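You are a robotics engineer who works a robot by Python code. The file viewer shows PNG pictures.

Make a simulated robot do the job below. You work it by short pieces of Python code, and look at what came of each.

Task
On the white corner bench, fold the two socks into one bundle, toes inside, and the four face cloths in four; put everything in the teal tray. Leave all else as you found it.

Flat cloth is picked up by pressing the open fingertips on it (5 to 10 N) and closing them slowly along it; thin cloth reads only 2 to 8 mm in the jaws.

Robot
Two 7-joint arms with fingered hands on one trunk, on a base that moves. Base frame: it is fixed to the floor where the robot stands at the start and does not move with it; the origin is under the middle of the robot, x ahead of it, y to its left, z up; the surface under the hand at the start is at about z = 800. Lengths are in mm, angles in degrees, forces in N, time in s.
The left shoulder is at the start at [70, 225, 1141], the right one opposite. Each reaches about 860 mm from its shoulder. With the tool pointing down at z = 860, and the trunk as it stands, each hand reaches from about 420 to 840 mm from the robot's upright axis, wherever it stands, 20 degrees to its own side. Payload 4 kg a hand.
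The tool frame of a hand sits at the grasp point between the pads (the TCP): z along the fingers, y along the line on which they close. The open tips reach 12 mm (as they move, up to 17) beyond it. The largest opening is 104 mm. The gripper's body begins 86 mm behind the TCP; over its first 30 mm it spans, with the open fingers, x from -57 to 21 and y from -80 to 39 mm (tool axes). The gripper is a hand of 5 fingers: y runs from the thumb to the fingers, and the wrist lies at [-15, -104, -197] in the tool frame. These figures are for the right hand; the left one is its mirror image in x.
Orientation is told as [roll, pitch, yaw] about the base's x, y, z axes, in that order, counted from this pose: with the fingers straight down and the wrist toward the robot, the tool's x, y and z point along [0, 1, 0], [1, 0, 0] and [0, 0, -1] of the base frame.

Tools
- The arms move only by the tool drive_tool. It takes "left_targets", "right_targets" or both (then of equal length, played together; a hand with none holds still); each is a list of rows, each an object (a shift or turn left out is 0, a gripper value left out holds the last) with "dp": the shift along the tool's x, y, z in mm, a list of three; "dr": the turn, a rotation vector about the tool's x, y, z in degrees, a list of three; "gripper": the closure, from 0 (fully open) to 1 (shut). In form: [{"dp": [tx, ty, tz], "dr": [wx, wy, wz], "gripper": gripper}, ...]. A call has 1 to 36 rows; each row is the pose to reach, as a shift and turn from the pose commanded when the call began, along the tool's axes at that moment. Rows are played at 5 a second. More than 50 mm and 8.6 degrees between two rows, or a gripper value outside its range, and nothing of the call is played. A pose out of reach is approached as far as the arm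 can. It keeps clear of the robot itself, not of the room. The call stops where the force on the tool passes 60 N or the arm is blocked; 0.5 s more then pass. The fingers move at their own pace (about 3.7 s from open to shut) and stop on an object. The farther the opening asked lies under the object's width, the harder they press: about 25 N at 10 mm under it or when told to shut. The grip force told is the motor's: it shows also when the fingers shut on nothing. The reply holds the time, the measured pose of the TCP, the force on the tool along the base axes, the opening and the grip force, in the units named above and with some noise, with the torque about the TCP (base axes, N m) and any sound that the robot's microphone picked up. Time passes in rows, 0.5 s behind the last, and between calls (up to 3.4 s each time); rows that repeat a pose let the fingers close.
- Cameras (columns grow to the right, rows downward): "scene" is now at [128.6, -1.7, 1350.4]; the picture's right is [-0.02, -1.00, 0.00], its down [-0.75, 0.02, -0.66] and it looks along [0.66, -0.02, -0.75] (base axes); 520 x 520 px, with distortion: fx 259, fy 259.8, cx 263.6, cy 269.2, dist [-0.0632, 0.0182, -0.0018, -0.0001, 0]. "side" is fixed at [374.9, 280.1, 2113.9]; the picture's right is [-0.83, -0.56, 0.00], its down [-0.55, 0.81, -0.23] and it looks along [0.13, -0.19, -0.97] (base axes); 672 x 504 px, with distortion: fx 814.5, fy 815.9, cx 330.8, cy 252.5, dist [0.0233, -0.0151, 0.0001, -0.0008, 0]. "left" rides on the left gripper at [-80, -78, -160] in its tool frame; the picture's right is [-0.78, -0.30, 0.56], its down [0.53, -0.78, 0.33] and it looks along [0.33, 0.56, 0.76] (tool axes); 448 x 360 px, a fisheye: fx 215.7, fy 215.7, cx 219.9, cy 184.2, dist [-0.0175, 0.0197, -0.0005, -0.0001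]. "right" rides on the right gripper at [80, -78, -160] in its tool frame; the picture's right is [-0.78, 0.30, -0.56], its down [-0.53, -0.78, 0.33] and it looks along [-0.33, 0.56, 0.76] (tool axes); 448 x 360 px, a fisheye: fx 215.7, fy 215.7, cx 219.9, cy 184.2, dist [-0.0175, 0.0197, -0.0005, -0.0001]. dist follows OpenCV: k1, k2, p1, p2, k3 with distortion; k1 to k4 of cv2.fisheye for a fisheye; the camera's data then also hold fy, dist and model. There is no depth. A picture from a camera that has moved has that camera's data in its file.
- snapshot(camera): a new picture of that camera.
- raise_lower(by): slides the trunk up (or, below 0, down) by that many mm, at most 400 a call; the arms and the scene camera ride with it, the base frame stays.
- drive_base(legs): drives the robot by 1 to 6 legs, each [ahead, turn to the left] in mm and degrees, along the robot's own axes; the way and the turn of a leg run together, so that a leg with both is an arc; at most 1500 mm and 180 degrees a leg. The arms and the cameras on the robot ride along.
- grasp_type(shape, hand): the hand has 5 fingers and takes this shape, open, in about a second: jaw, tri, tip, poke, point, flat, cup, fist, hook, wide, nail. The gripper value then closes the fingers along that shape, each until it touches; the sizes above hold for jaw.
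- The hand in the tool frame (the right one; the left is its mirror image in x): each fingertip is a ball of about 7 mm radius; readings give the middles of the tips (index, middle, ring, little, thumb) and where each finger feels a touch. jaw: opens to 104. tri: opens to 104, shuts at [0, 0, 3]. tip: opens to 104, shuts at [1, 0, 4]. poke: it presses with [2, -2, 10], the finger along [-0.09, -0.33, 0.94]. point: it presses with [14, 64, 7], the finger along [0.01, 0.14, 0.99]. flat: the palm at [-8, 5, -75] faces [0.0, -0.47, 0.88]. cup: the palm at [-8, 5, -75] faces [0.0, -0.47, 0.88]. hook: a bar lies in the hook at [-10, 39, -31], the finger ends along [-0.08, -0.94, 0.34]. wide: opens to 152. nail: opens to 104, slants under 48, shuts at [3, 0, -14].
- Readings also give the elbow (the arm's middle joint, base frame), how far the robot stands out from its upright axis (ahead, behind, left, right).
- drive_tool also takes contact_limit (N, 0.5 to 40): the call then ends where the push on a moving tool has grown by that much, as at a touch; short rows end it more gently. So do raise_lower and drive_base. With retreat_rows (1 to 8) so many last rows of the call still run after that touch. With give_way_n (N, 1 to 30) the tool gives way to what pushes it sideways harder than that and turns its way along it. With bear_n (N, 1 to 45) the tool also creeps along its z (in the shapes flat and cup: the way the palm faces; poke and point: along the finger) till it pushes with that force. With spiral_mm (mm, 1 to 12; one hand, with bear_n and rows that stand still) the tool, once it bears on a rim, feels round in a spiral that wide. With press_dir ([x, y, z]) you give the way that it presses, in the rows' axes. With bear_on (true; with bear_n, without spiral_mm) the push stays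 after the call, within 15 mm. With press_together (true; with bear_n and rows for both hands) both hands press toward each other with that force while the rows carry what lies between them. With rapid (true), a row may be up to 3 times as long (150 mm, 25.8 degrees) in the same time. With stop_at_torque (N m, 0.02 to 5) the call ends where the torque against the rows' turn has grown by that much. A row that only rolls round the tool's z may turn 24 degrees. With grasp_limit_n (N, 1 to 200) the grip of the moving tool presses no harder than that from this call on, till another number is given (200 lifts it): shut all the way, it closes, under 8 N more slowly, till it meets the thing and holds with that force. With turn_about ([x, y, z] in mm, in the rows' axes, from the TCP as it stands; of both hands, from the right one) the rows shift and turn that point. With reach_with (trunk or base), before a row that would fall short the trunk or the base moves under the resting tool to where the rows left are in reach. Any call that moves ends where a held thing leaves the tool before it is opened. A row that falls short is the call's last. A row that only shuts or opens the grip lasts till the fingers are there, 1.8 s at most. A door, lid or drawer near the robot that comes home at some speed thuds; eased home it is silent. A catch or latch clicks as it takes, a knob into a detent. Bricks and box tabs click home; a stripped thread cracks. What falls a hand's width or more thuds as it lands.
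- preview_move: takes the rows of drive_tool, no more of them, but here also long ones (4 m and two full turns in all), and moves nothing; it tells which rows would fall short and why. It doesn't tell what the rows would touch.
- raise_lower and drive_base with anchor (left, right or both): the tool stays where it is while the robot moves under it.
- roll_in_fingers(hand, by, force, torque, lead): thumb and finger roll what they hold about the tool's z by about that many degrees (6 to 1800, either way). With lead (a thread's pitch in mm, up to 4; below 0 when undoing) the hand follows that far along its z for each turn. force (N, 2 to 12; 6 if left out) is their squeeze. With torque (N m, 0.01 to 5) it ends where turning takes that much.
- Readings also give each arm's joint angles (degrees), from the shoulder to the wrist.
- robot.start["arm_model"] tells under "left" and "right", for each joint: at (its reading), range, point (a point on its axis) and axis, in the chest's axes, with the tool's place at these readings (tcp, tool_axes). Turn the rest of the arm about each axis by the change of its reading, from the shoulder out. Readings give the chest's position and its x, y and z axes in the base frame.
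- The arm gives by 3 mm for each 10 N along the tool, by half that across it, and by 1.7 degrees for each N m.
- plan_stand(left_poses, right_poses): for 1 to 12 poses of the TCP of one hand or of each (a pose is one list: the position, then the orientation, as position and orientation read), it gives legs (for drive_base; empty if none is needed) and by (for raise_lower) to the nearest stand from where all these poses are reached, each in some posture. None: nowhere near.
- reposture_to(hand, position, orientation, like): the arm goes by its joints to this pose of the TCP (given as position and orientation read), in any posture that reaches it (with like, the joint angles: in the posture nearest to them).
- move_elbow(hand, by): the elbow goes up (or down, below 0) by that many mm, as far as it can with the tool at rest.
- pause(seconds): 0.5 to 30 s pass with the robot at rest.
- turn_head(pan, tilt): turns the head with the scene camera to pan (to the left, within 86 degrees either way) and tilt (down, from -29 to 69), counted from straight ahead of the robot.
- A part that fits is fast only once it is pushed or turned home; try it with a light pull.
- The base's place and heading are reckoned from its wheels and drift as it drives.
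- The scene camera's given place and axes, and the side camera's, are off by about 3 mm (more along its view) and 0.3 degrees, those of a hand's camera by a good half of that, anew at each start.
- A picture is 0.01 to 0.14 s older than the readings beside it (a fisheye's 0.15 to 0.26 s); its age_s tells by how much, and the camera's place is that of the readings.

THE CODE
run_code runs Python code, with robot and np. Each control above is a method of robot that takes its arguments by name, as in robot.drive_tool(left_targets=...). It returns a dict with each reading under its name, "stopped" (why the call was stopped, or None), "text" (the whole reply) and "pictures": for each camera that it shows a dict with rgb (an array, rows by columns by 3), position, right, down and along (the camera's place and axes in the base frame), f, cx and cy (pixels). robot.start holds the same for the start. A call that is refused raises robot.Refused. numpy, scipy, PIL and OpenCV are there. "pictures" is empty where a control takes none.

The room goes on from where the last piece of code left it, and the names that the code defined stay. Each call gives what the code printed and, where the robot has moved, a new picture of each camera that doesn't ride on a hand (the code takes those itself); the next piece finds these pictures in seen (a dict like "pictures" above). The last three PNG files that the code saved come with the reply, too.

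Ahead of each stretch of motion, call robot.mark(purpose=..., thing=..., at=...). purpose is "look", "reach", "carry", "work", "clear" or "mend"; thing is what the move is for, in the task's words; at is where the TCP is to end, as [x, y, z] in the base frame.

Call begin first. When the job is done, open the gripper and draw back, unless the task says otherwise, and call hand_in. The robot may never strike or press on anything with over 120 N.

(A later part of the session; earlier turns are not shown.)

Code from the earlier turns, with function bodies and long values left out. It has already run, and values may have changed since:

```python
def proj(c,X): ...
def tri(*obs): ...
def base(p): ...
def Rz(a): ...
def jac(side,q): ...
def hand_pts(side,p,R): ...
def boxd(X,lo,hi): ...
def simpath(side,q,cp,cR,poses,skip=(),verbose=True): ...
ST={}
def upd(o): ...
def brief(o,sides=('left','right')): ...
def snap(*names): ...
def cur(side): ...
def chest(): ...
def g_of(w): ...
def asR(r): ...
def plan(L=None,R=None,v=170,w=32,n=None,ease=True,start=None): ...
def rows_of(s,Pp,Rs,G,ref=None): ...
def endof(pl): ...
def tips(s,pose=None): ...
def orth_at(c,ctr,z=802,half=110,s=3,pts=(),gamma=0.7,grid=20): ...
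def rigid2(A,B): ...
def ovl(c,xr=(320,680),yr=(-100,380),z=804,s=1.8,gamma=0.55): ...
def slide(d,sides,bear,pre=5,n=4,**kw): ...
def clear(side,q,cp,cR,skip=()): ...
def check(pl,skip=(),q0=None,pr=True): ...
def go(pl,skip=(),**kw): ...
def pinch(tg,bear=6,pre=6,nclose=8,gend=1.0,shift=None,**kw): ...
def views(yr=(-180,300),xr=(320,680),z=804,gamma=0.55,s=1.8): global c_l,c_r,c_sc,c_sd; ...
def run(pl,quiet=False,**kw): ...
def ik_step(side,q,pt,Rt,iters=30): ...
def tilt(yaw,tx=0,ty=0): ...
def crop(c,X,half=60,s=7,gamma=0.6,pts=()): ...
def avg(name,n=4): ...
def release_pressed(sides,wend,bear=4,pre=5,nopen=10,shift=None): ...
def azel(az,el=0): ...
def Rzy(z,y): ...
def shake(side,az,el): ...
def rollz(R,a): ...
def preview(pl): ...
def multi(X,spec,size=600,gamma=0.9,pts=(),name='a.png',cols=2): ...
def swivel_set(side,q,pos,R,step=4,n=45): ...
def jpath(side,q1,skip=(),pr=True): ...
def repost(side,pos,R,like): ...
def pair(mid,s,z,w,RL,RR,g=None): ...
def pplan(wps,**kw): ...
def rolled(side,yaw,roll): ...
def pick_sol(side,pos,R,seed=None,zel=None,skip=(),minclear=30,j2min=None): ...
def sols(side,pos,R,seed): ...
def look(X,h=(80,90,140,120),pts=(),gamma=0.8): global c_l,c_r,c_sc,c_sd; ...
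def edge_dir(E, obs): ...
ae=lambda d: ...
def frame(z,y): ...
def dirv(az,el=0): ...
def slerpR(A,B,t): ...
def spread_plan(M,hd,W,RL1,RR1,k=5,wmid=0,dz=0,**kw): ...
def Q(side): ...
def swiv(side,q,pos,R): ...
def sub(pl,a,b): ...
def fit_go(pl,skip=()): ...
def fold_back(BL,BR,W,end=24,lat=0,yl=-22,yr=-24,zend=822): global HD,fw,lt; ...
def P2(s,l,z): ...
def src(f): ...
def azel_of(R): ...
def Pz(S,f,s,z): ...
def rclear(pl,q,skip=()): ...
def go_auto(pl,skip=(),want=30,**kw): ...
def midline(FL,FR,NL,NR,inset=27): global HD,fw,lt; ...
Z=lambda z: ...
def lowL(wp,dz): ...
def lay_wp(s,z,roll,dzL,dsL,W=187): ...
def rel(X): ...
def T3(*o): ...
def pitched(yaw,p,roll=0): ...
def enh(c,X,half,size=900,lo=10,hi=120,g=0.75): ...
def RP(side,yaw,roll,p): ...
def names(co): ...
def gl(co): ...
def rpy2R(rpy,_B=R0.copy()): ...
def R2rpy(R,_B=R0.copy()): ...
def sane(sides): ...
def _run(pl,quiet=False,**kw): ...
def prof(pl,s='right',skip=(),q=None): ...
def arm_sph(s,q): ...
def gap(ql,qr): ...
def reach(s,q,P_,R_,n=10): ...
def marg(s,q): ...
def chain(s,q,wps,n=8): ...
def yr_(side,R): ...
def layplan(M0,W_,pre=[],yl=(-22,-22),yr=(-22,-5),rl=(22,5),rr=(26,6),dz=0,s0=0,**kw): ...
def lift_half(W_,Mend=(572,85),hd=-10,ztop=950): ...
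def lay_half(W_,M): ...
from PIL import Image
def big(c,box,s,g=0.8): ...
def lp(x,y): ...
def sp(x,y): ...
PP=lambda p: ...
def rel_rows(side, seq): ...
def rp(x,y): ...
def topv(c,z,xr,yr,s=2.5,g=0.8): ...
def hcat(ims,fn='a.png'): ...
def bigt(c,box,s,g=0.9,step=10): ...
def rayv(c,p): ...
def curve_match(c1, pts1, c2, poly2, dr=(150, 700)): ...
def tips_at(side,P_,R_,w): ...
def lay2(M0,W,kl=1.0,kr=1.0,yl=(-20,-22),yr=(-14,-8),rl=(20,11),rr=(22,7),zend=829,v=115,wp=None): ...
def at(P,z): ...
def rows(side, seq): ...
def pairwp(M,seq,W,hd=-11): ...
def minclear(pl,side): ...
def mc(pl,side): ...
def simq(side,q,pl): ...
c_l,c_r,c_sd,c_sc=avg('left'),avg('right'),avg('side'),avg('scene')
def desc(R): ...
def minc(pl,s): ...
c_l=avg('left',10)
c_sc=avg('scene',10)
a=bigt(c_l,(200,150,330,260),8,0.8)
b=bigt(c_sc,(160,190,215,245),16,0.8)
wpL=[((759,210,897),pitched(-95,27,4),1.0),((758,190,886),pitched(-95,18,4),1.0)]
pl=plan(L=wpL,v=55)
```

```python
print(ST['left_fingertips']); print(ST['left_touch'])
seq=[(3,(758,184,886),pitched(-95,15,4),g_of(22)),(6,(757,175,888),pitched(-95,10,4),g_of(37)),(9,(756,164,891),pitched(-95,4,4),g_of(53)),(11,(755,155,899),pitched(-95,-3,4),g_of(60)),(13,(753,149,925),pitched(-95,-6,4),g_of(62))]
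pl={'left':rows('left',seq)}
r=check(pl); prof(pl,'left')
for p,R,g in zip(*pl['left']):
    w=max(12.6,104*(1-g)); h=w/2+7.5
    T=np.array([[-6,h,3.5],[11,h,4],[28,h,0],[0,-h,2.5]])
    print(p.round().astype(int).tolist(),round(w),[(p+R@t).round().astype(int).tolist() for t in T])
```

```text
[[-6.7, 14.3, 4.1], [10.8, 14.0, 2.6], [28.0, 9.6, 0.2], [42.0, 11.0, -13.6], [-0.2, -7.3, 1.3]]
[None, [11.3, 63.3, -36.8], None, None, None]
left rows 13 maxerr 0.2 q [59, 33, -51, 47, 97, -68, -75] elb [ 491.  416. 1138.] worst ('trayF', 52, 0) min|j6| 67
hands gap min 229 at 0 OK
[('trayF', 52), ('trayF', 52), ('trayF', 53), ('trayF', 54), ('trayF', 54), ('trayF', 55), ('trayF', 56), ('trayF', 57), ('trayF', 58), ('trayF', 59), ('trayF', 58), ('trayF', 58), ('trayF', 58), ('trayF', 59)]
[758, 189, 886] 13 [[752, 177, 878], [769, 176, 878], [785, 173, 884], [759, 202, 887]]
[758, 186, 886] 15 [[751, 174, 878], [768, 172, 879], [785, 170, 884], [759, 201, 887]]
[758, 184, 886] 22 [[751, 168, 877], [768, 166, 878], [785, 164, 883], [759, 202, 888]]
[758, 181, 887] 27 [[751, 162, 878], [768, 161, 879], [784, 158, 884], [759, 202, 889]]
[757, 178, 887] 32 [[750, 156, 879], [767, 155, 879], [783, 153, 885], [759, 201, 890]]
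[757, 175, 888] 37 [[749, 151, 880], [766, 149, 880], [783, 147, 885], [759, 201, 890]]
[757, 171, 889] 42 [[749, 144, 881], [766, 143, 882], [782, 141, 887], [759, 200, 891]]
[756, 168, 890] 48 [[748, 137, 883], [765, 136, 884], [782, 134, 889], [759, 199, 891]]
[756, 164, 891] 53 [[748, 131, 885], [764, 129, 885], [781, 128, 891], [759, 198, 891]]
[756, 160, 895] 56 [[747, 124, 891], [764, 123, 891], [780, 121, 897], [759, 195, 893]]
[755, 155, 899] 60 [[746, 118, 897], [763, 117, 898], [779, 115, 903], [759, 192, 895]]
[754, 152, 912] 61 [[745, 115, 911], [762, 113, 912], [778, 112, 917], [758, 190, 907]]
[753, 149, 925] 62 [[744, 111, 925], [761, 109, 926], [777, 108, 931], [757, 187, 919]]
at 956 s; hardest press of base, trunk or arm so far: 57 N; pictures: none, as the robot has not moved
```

```python
print(tri((c_l,(265,141)),(c_sd,(214,261))))
seq=[(3,(758,183,887),pitched(-95,14,4),g_of(22)),(6,(757,173,890),pitched(-95,9,4),g_of(37)),(9,(756,161,892),pitched(-95,4,4),g_of(53)),(11,(755,151,899),pitched(-95,-3,4),g_of(60)),(13,(753,145,925),pitched(-95,-6,4),g_of(62))]
pl={'left':rows('left',seq)}
robot.mark(purpose='clear',thing='pink face cloth',at=[753,145,925])
o=go(pl)
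look([755,200,875],h=(50,90,140,0),gamma=0.75)
```

```text
(array([689.9, 149.5, 872.3]), [4.0, 2.3])
left rows 13 maxerr 0.1 q [60, 32, -51, 47, 97, -68, -75] elb [ 492.  413. 1138.] worst ('trayF', 53, 0) min|j6| 67
hands gap min 229 at 0 OK
t 958.7 stopped: None
  left [753.0, 144.6, 925.6] [3.9, -5.8, -95.3] F [0.9, 1.1, -2.0] w 60.7 gf 0.0 q [60, 32, -53, 47, 98, -67, -75] elb [492.0, 413.0, 1140.0]
  * left joints allow a turn about the tool's z of: [20.0, -190.0]
  * hardest press of base, trunk or arm so far: 57 N
  * stops so far: 3
at 959 s; hardest press of base, trunk or arm so far: 57 N; pictures: scene, side, a.png
```

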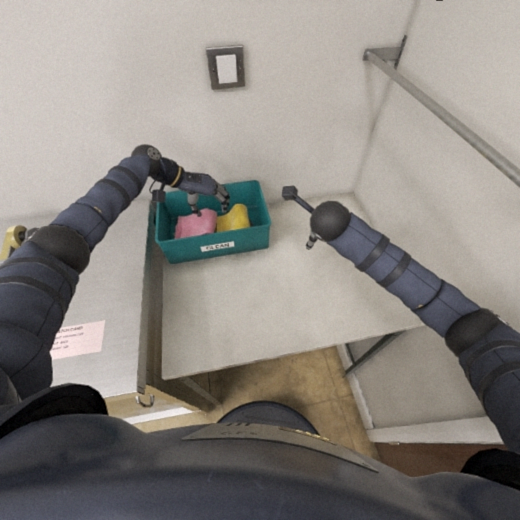

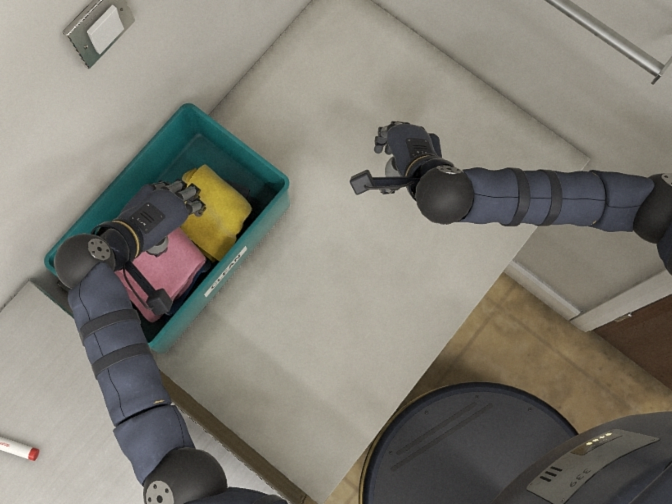

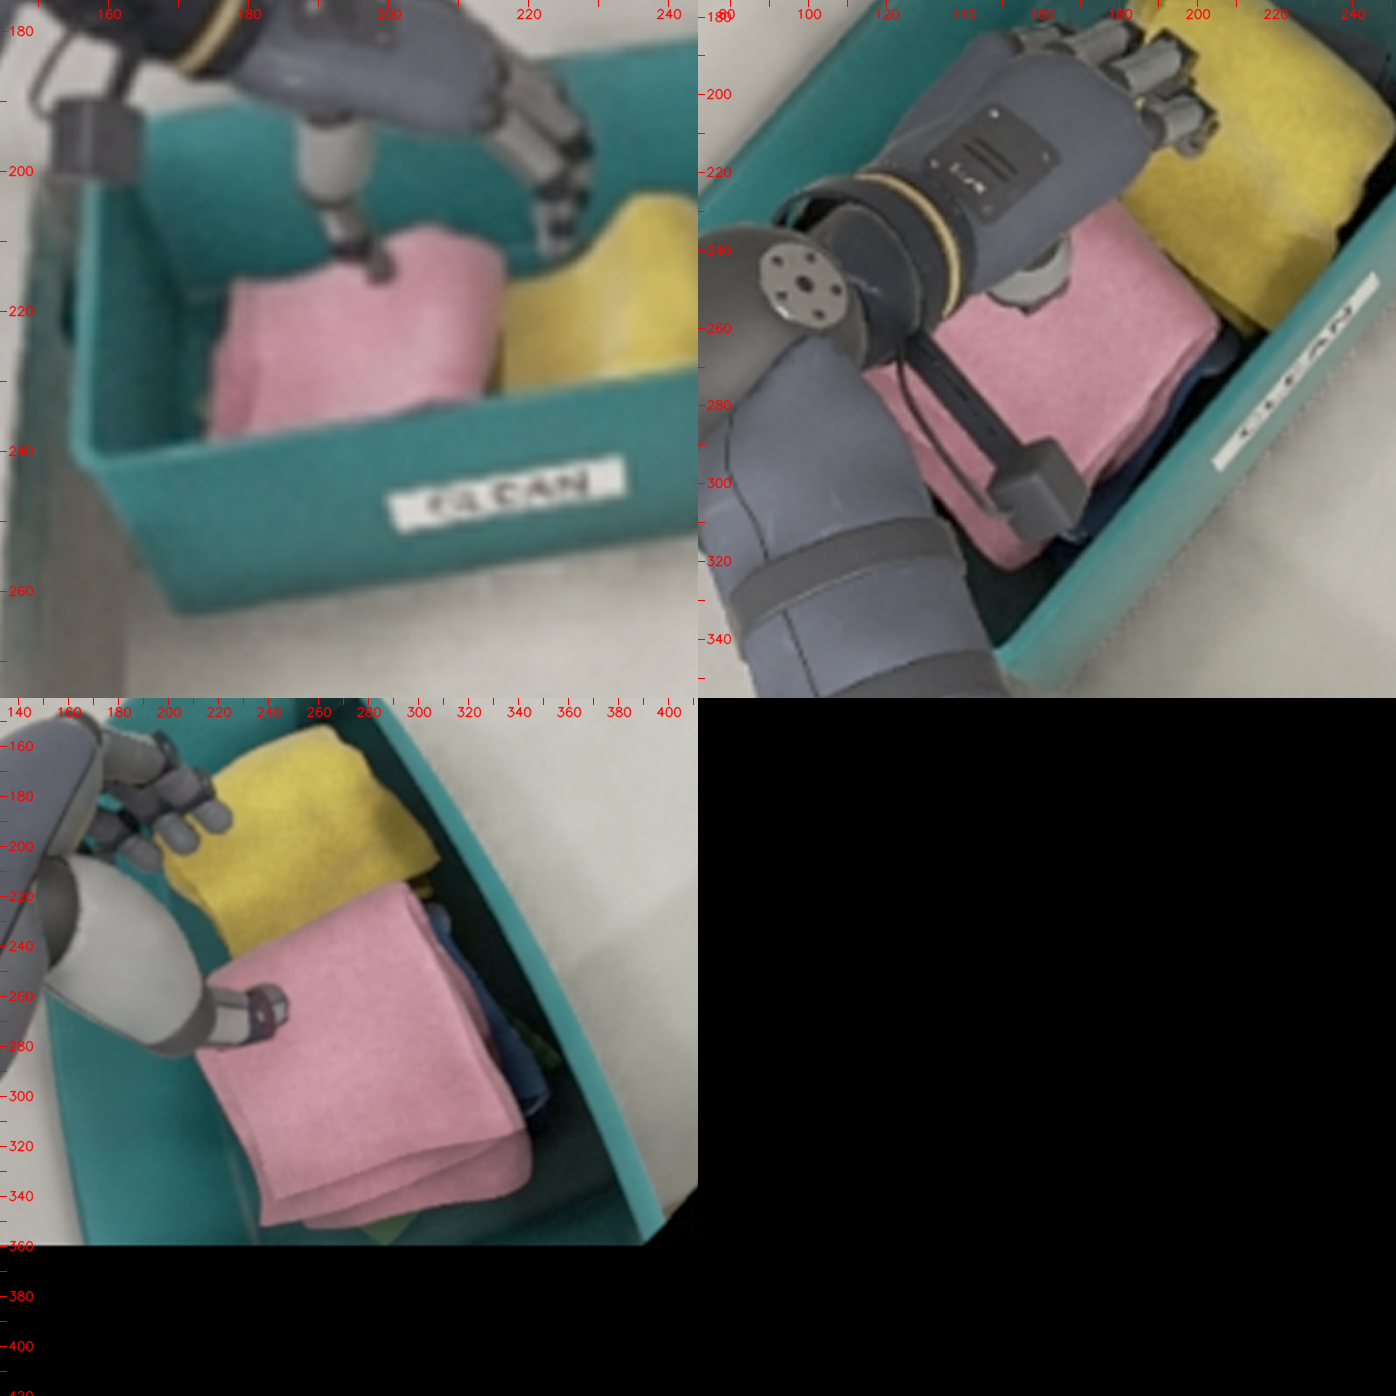

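```python
pR,RR_=cur('right')
plL=plan(L=[((746,146,972),pitched(-94,-5,3),g_of(68)),((675,160,1002),rolled('left',-80,4),g_of(80)),((530,205,990),rolled('left',-52,8),0.0)],v=170)['left']
n_=len(plL[0])
plR=plan(R=[(pR,RR_,0.0)],n=n_)['right']
pl={'left':plL,'right':plR}; print(n_,len(plR[0]))
r=check(pl); prof(pl,'left')
if r['ok'] and len(plR[0])==n_:
    robot.mark(purpose='clear',thing='teal tray',at=[530,205,990])
    o=go(pl)
    look([760,150,865],h=(70,135,130,0),gamma=0.75)
```

```text
10 10
left rows 10 maxerr 0.2 q [45, 71, -57, 127, 63, -53, 30] elb [ 404.  609. 1193.] worst ('trayF', 64, 0) min|j6| 53
right rows 10 maxerr 0.0 q [47, 20, -59, 98, 13, -93, 91] elb [ 189. -228. 1064.] worst ('wallR', 40, 0) min|j6| 93
hands gap min 155 at 6 OK
[('trayF', 59), ('trayF', 64), ('trayF', 74), ('trayF', 81), ('trayF', 81), ('trayF', 83), ('trayF', 82), ('trayF', 87), ('trayF', 102), ('trayF', 115), ('trayF', 121)]
left rows 10 maxerr 0.2 q [45, 71, -57, 127, 63, -53, 30] elb [ 404.  609. 1193.] worst ('trayF', 64, 0) min|j6| 53
right rows 10 maxerr 0.0 q [47, 20, -59, 98, 13, -93, 91] elb [ 189. -228. 1064.] worst ('wallR', 40, 0) min|j6| 93
hands gap min 155 at 6 OK
t 961.3 stopped: None
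  left [529.8, 205.8, 989.8] [-8.2, -0.2, -52.2] F [-0.3, 2.2, -2.0] w 96.6 gf 0.0 q [45, 72, -58, 127, 63, -52, 30] elb [403.0, 611.0, 1195.0]
  right [548.2, -105.2, 944.5] [13.9, 0.2, -54.9] F [-0.5, 0.5, 1.3] w 103.6 gf 0.0 q [47, 20, -59, 98, 13, -92, 91] elb [188.0, -228.0, 1064.0]
  * left joints allow a turn about the tool's z of: [200.0, -130.0]
  * right joints allow a turn about the tool's z of: [40.0, -240.0]
  * hardest press of base, trunk or arm so far: 57 N
  * stops so far: 3
at 962 s; hardest press of base, trunk or arm so far: 57 N; pictures: scene, side, a.png
```

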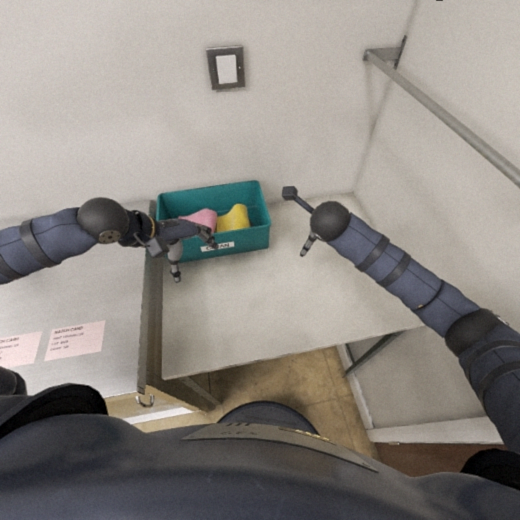

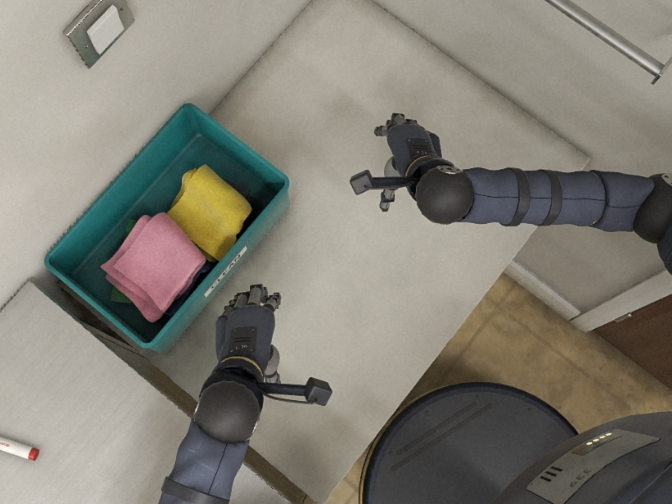

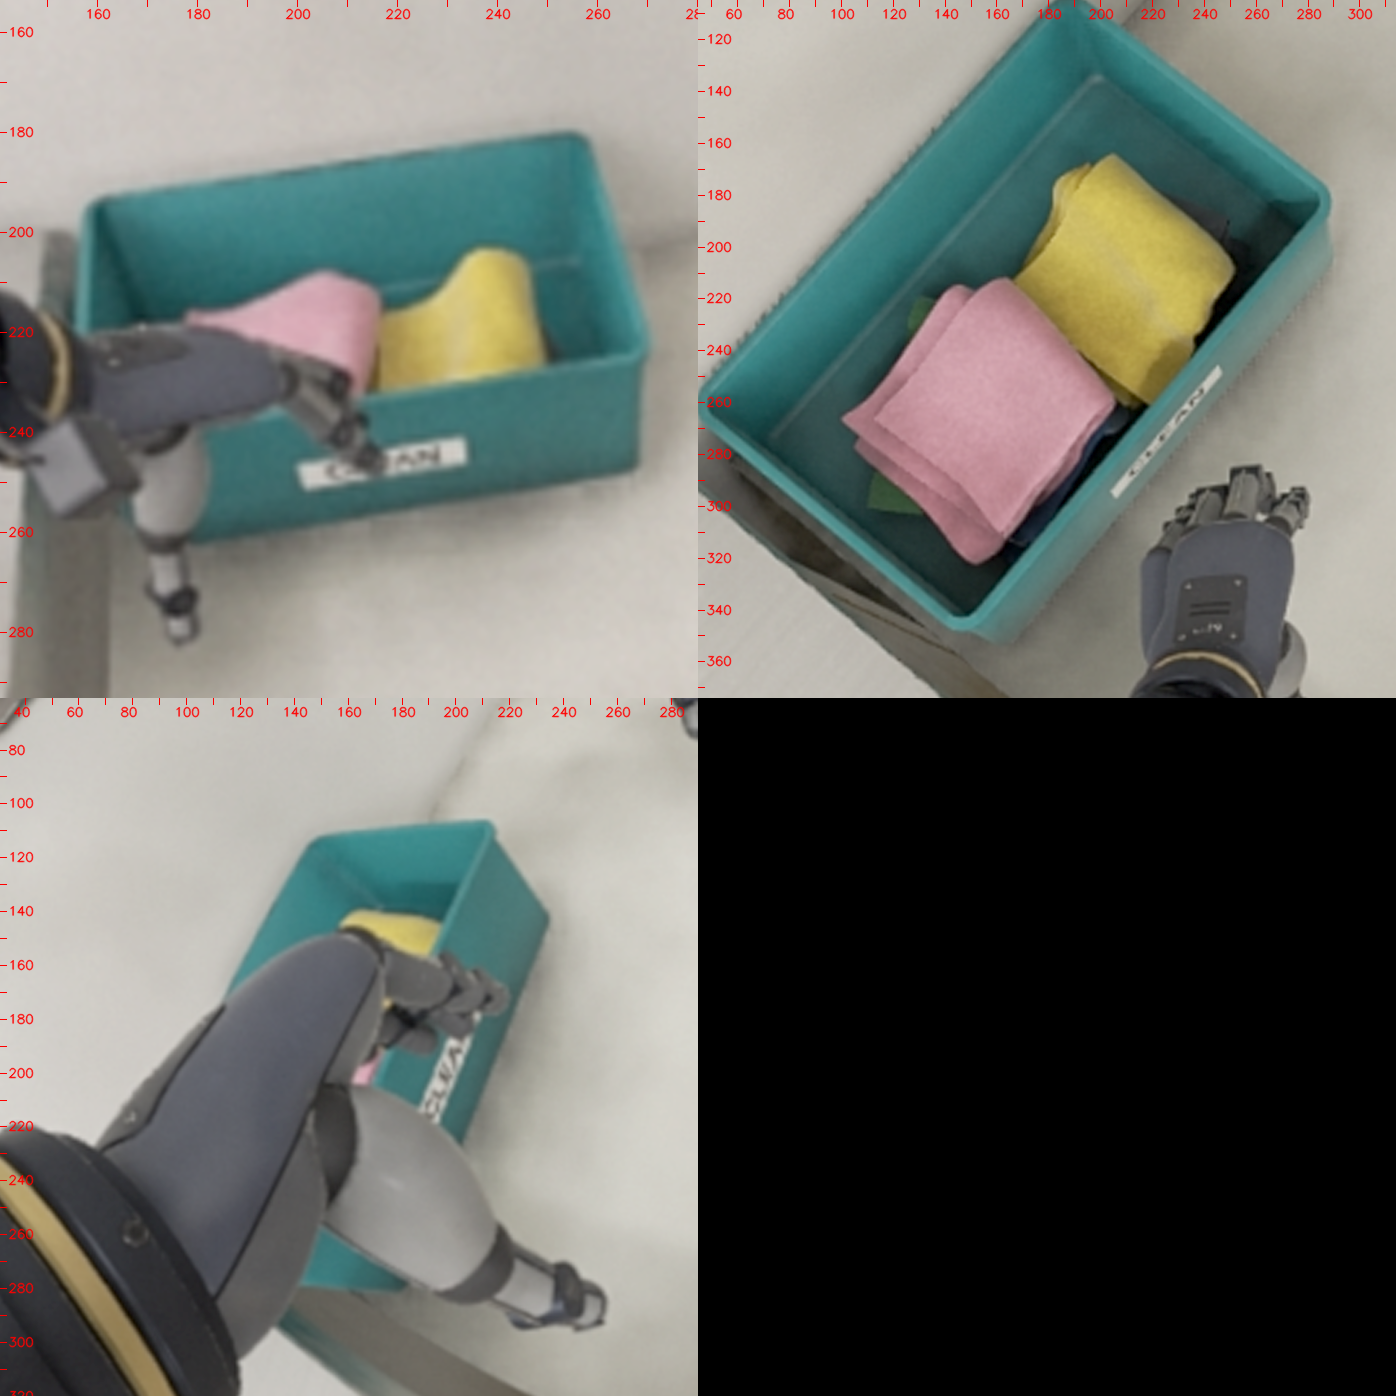

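```python
c_sd=avg('side',8); c_r=avg('right',8); c_sc=avg('scene',6)
s0=robot.start['pictures']; print(list(s0))
A=np.hstack([s0['side']['rgb'],c_sd['rgb']]); Image.fromarray(A).resize((A.shape[1]*3//2,A.shape[0]*3//2),Image.LANCZOS).save('a.png')
hcat([topv(c_sd,870,(640,900),(-40,320),2.4,0.6),bigt(c_r,(0,90,100,230),5,0.6)],'b.png')
B=np.hstack([s0['scene']['rgb'],c_sc['rgb']]); Image.fromarray(B).resize((B.shape[1]*3//2,B.shape[0]*3//2),Image.LANCZOS).save('c.png')
print(tri((c_sd,(161,213)),(c_sc,(207,209))))
```

```text
['scene', 'right', 'left', 'side']
(array([797.2, 144. , 899.4]), [5.8, 2.8])
at 965 s; hardest press of base, trunk or arm so far: 57 N; pictures: b.png, c.png
```

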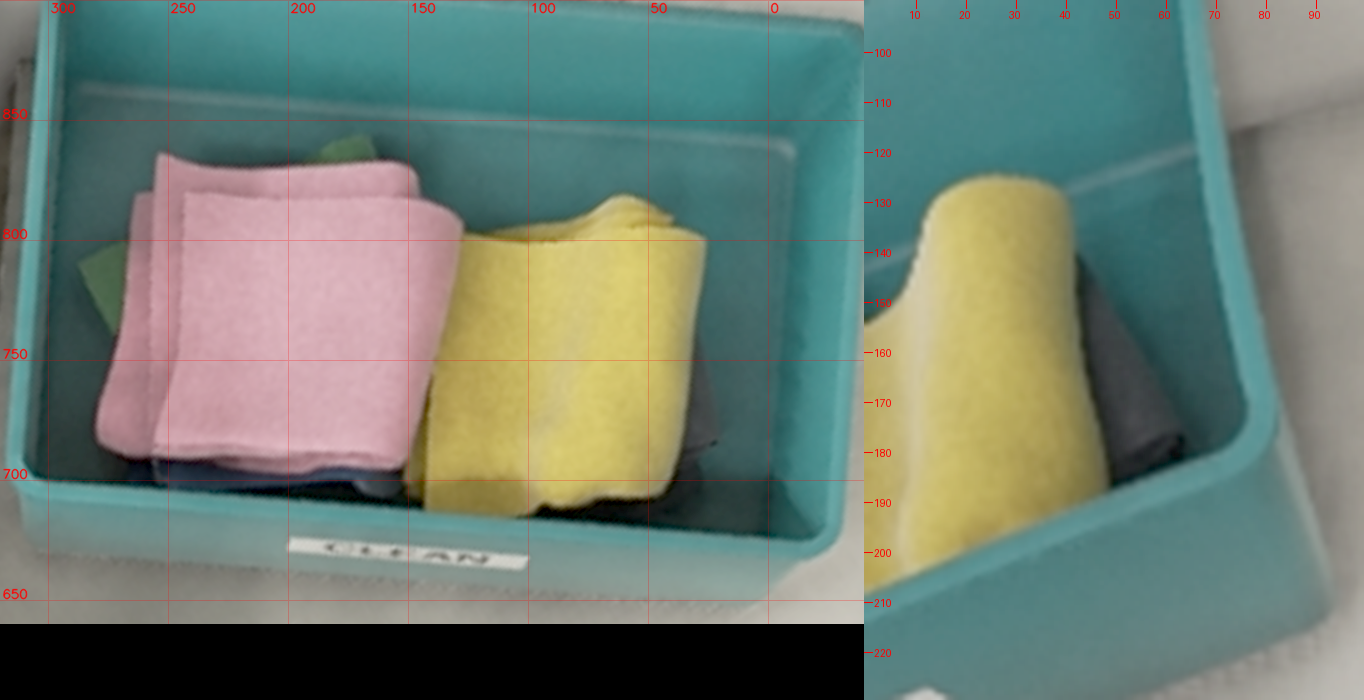

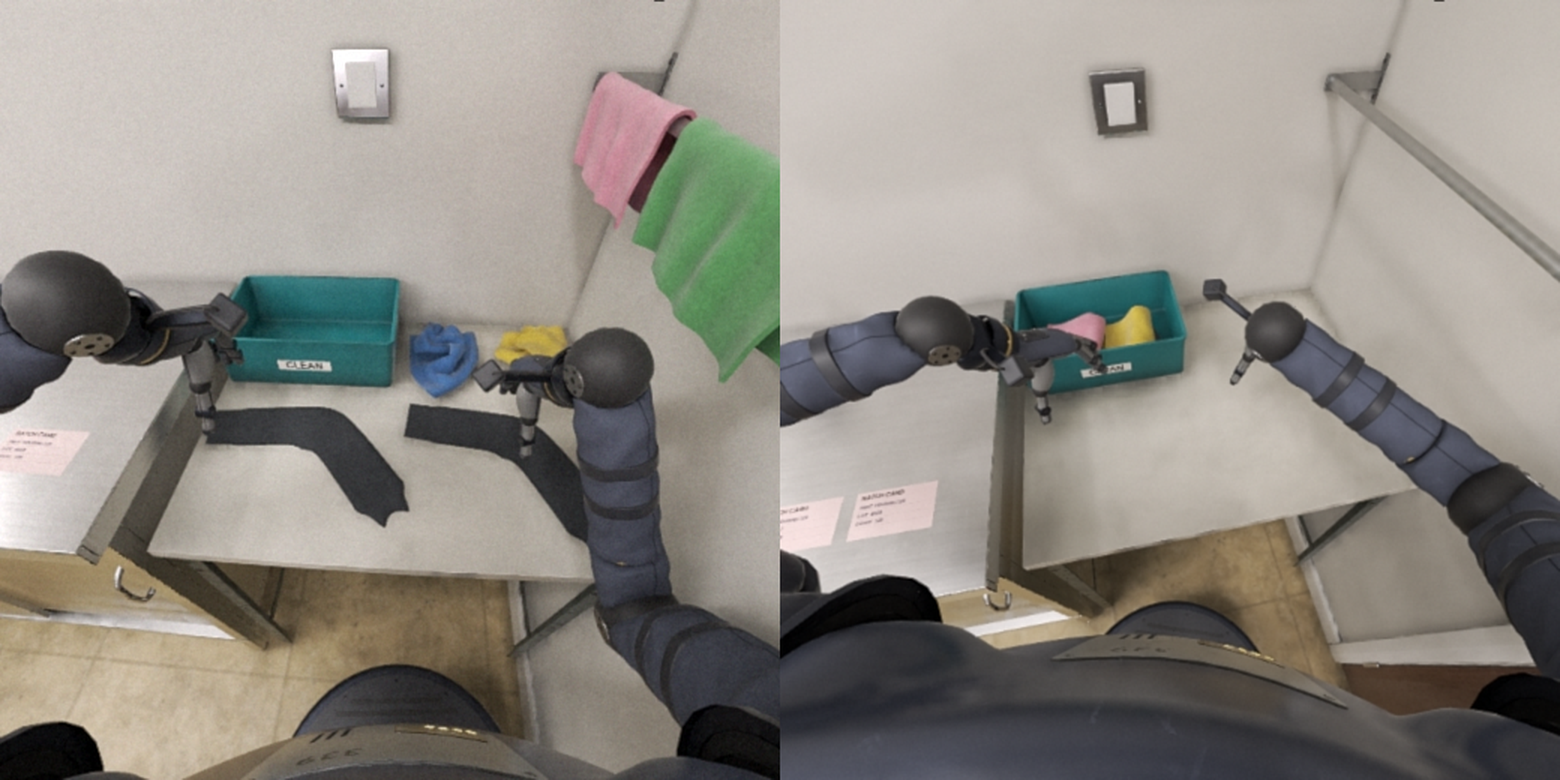

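```python
A=np.hstack([s0['side']['rgb'],c_sd['rgb']]).astype(np.uint8); Image.fromarray(A).resize((A.shape[1]*5//4,A.shape[0]*5//4),Image.LANCZOS).save('cmp_side.png')
```

```text
at 965 s; hardest press of base, trunk or arm so far: 57 N; pictures: cmp_side.png
```

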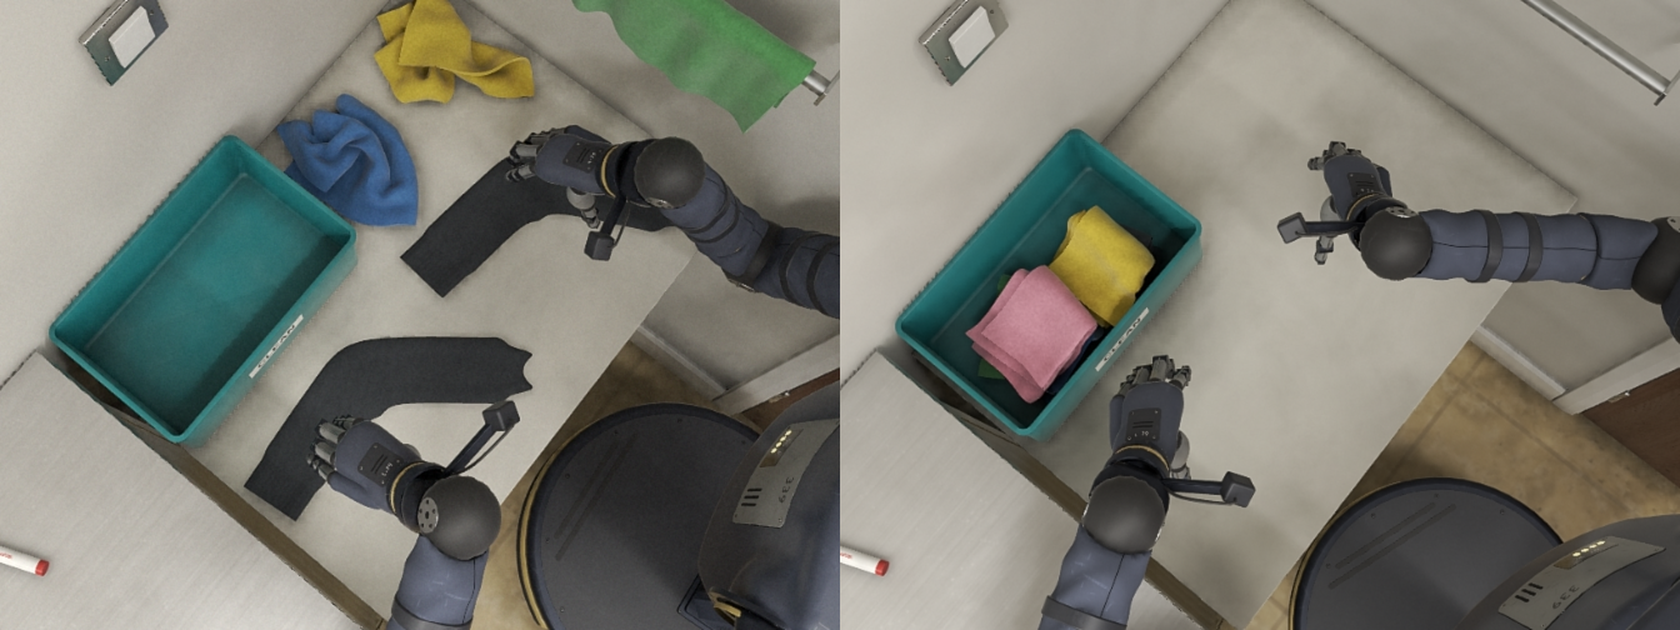

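Request:
hand_in()

```text
Handed in.
```

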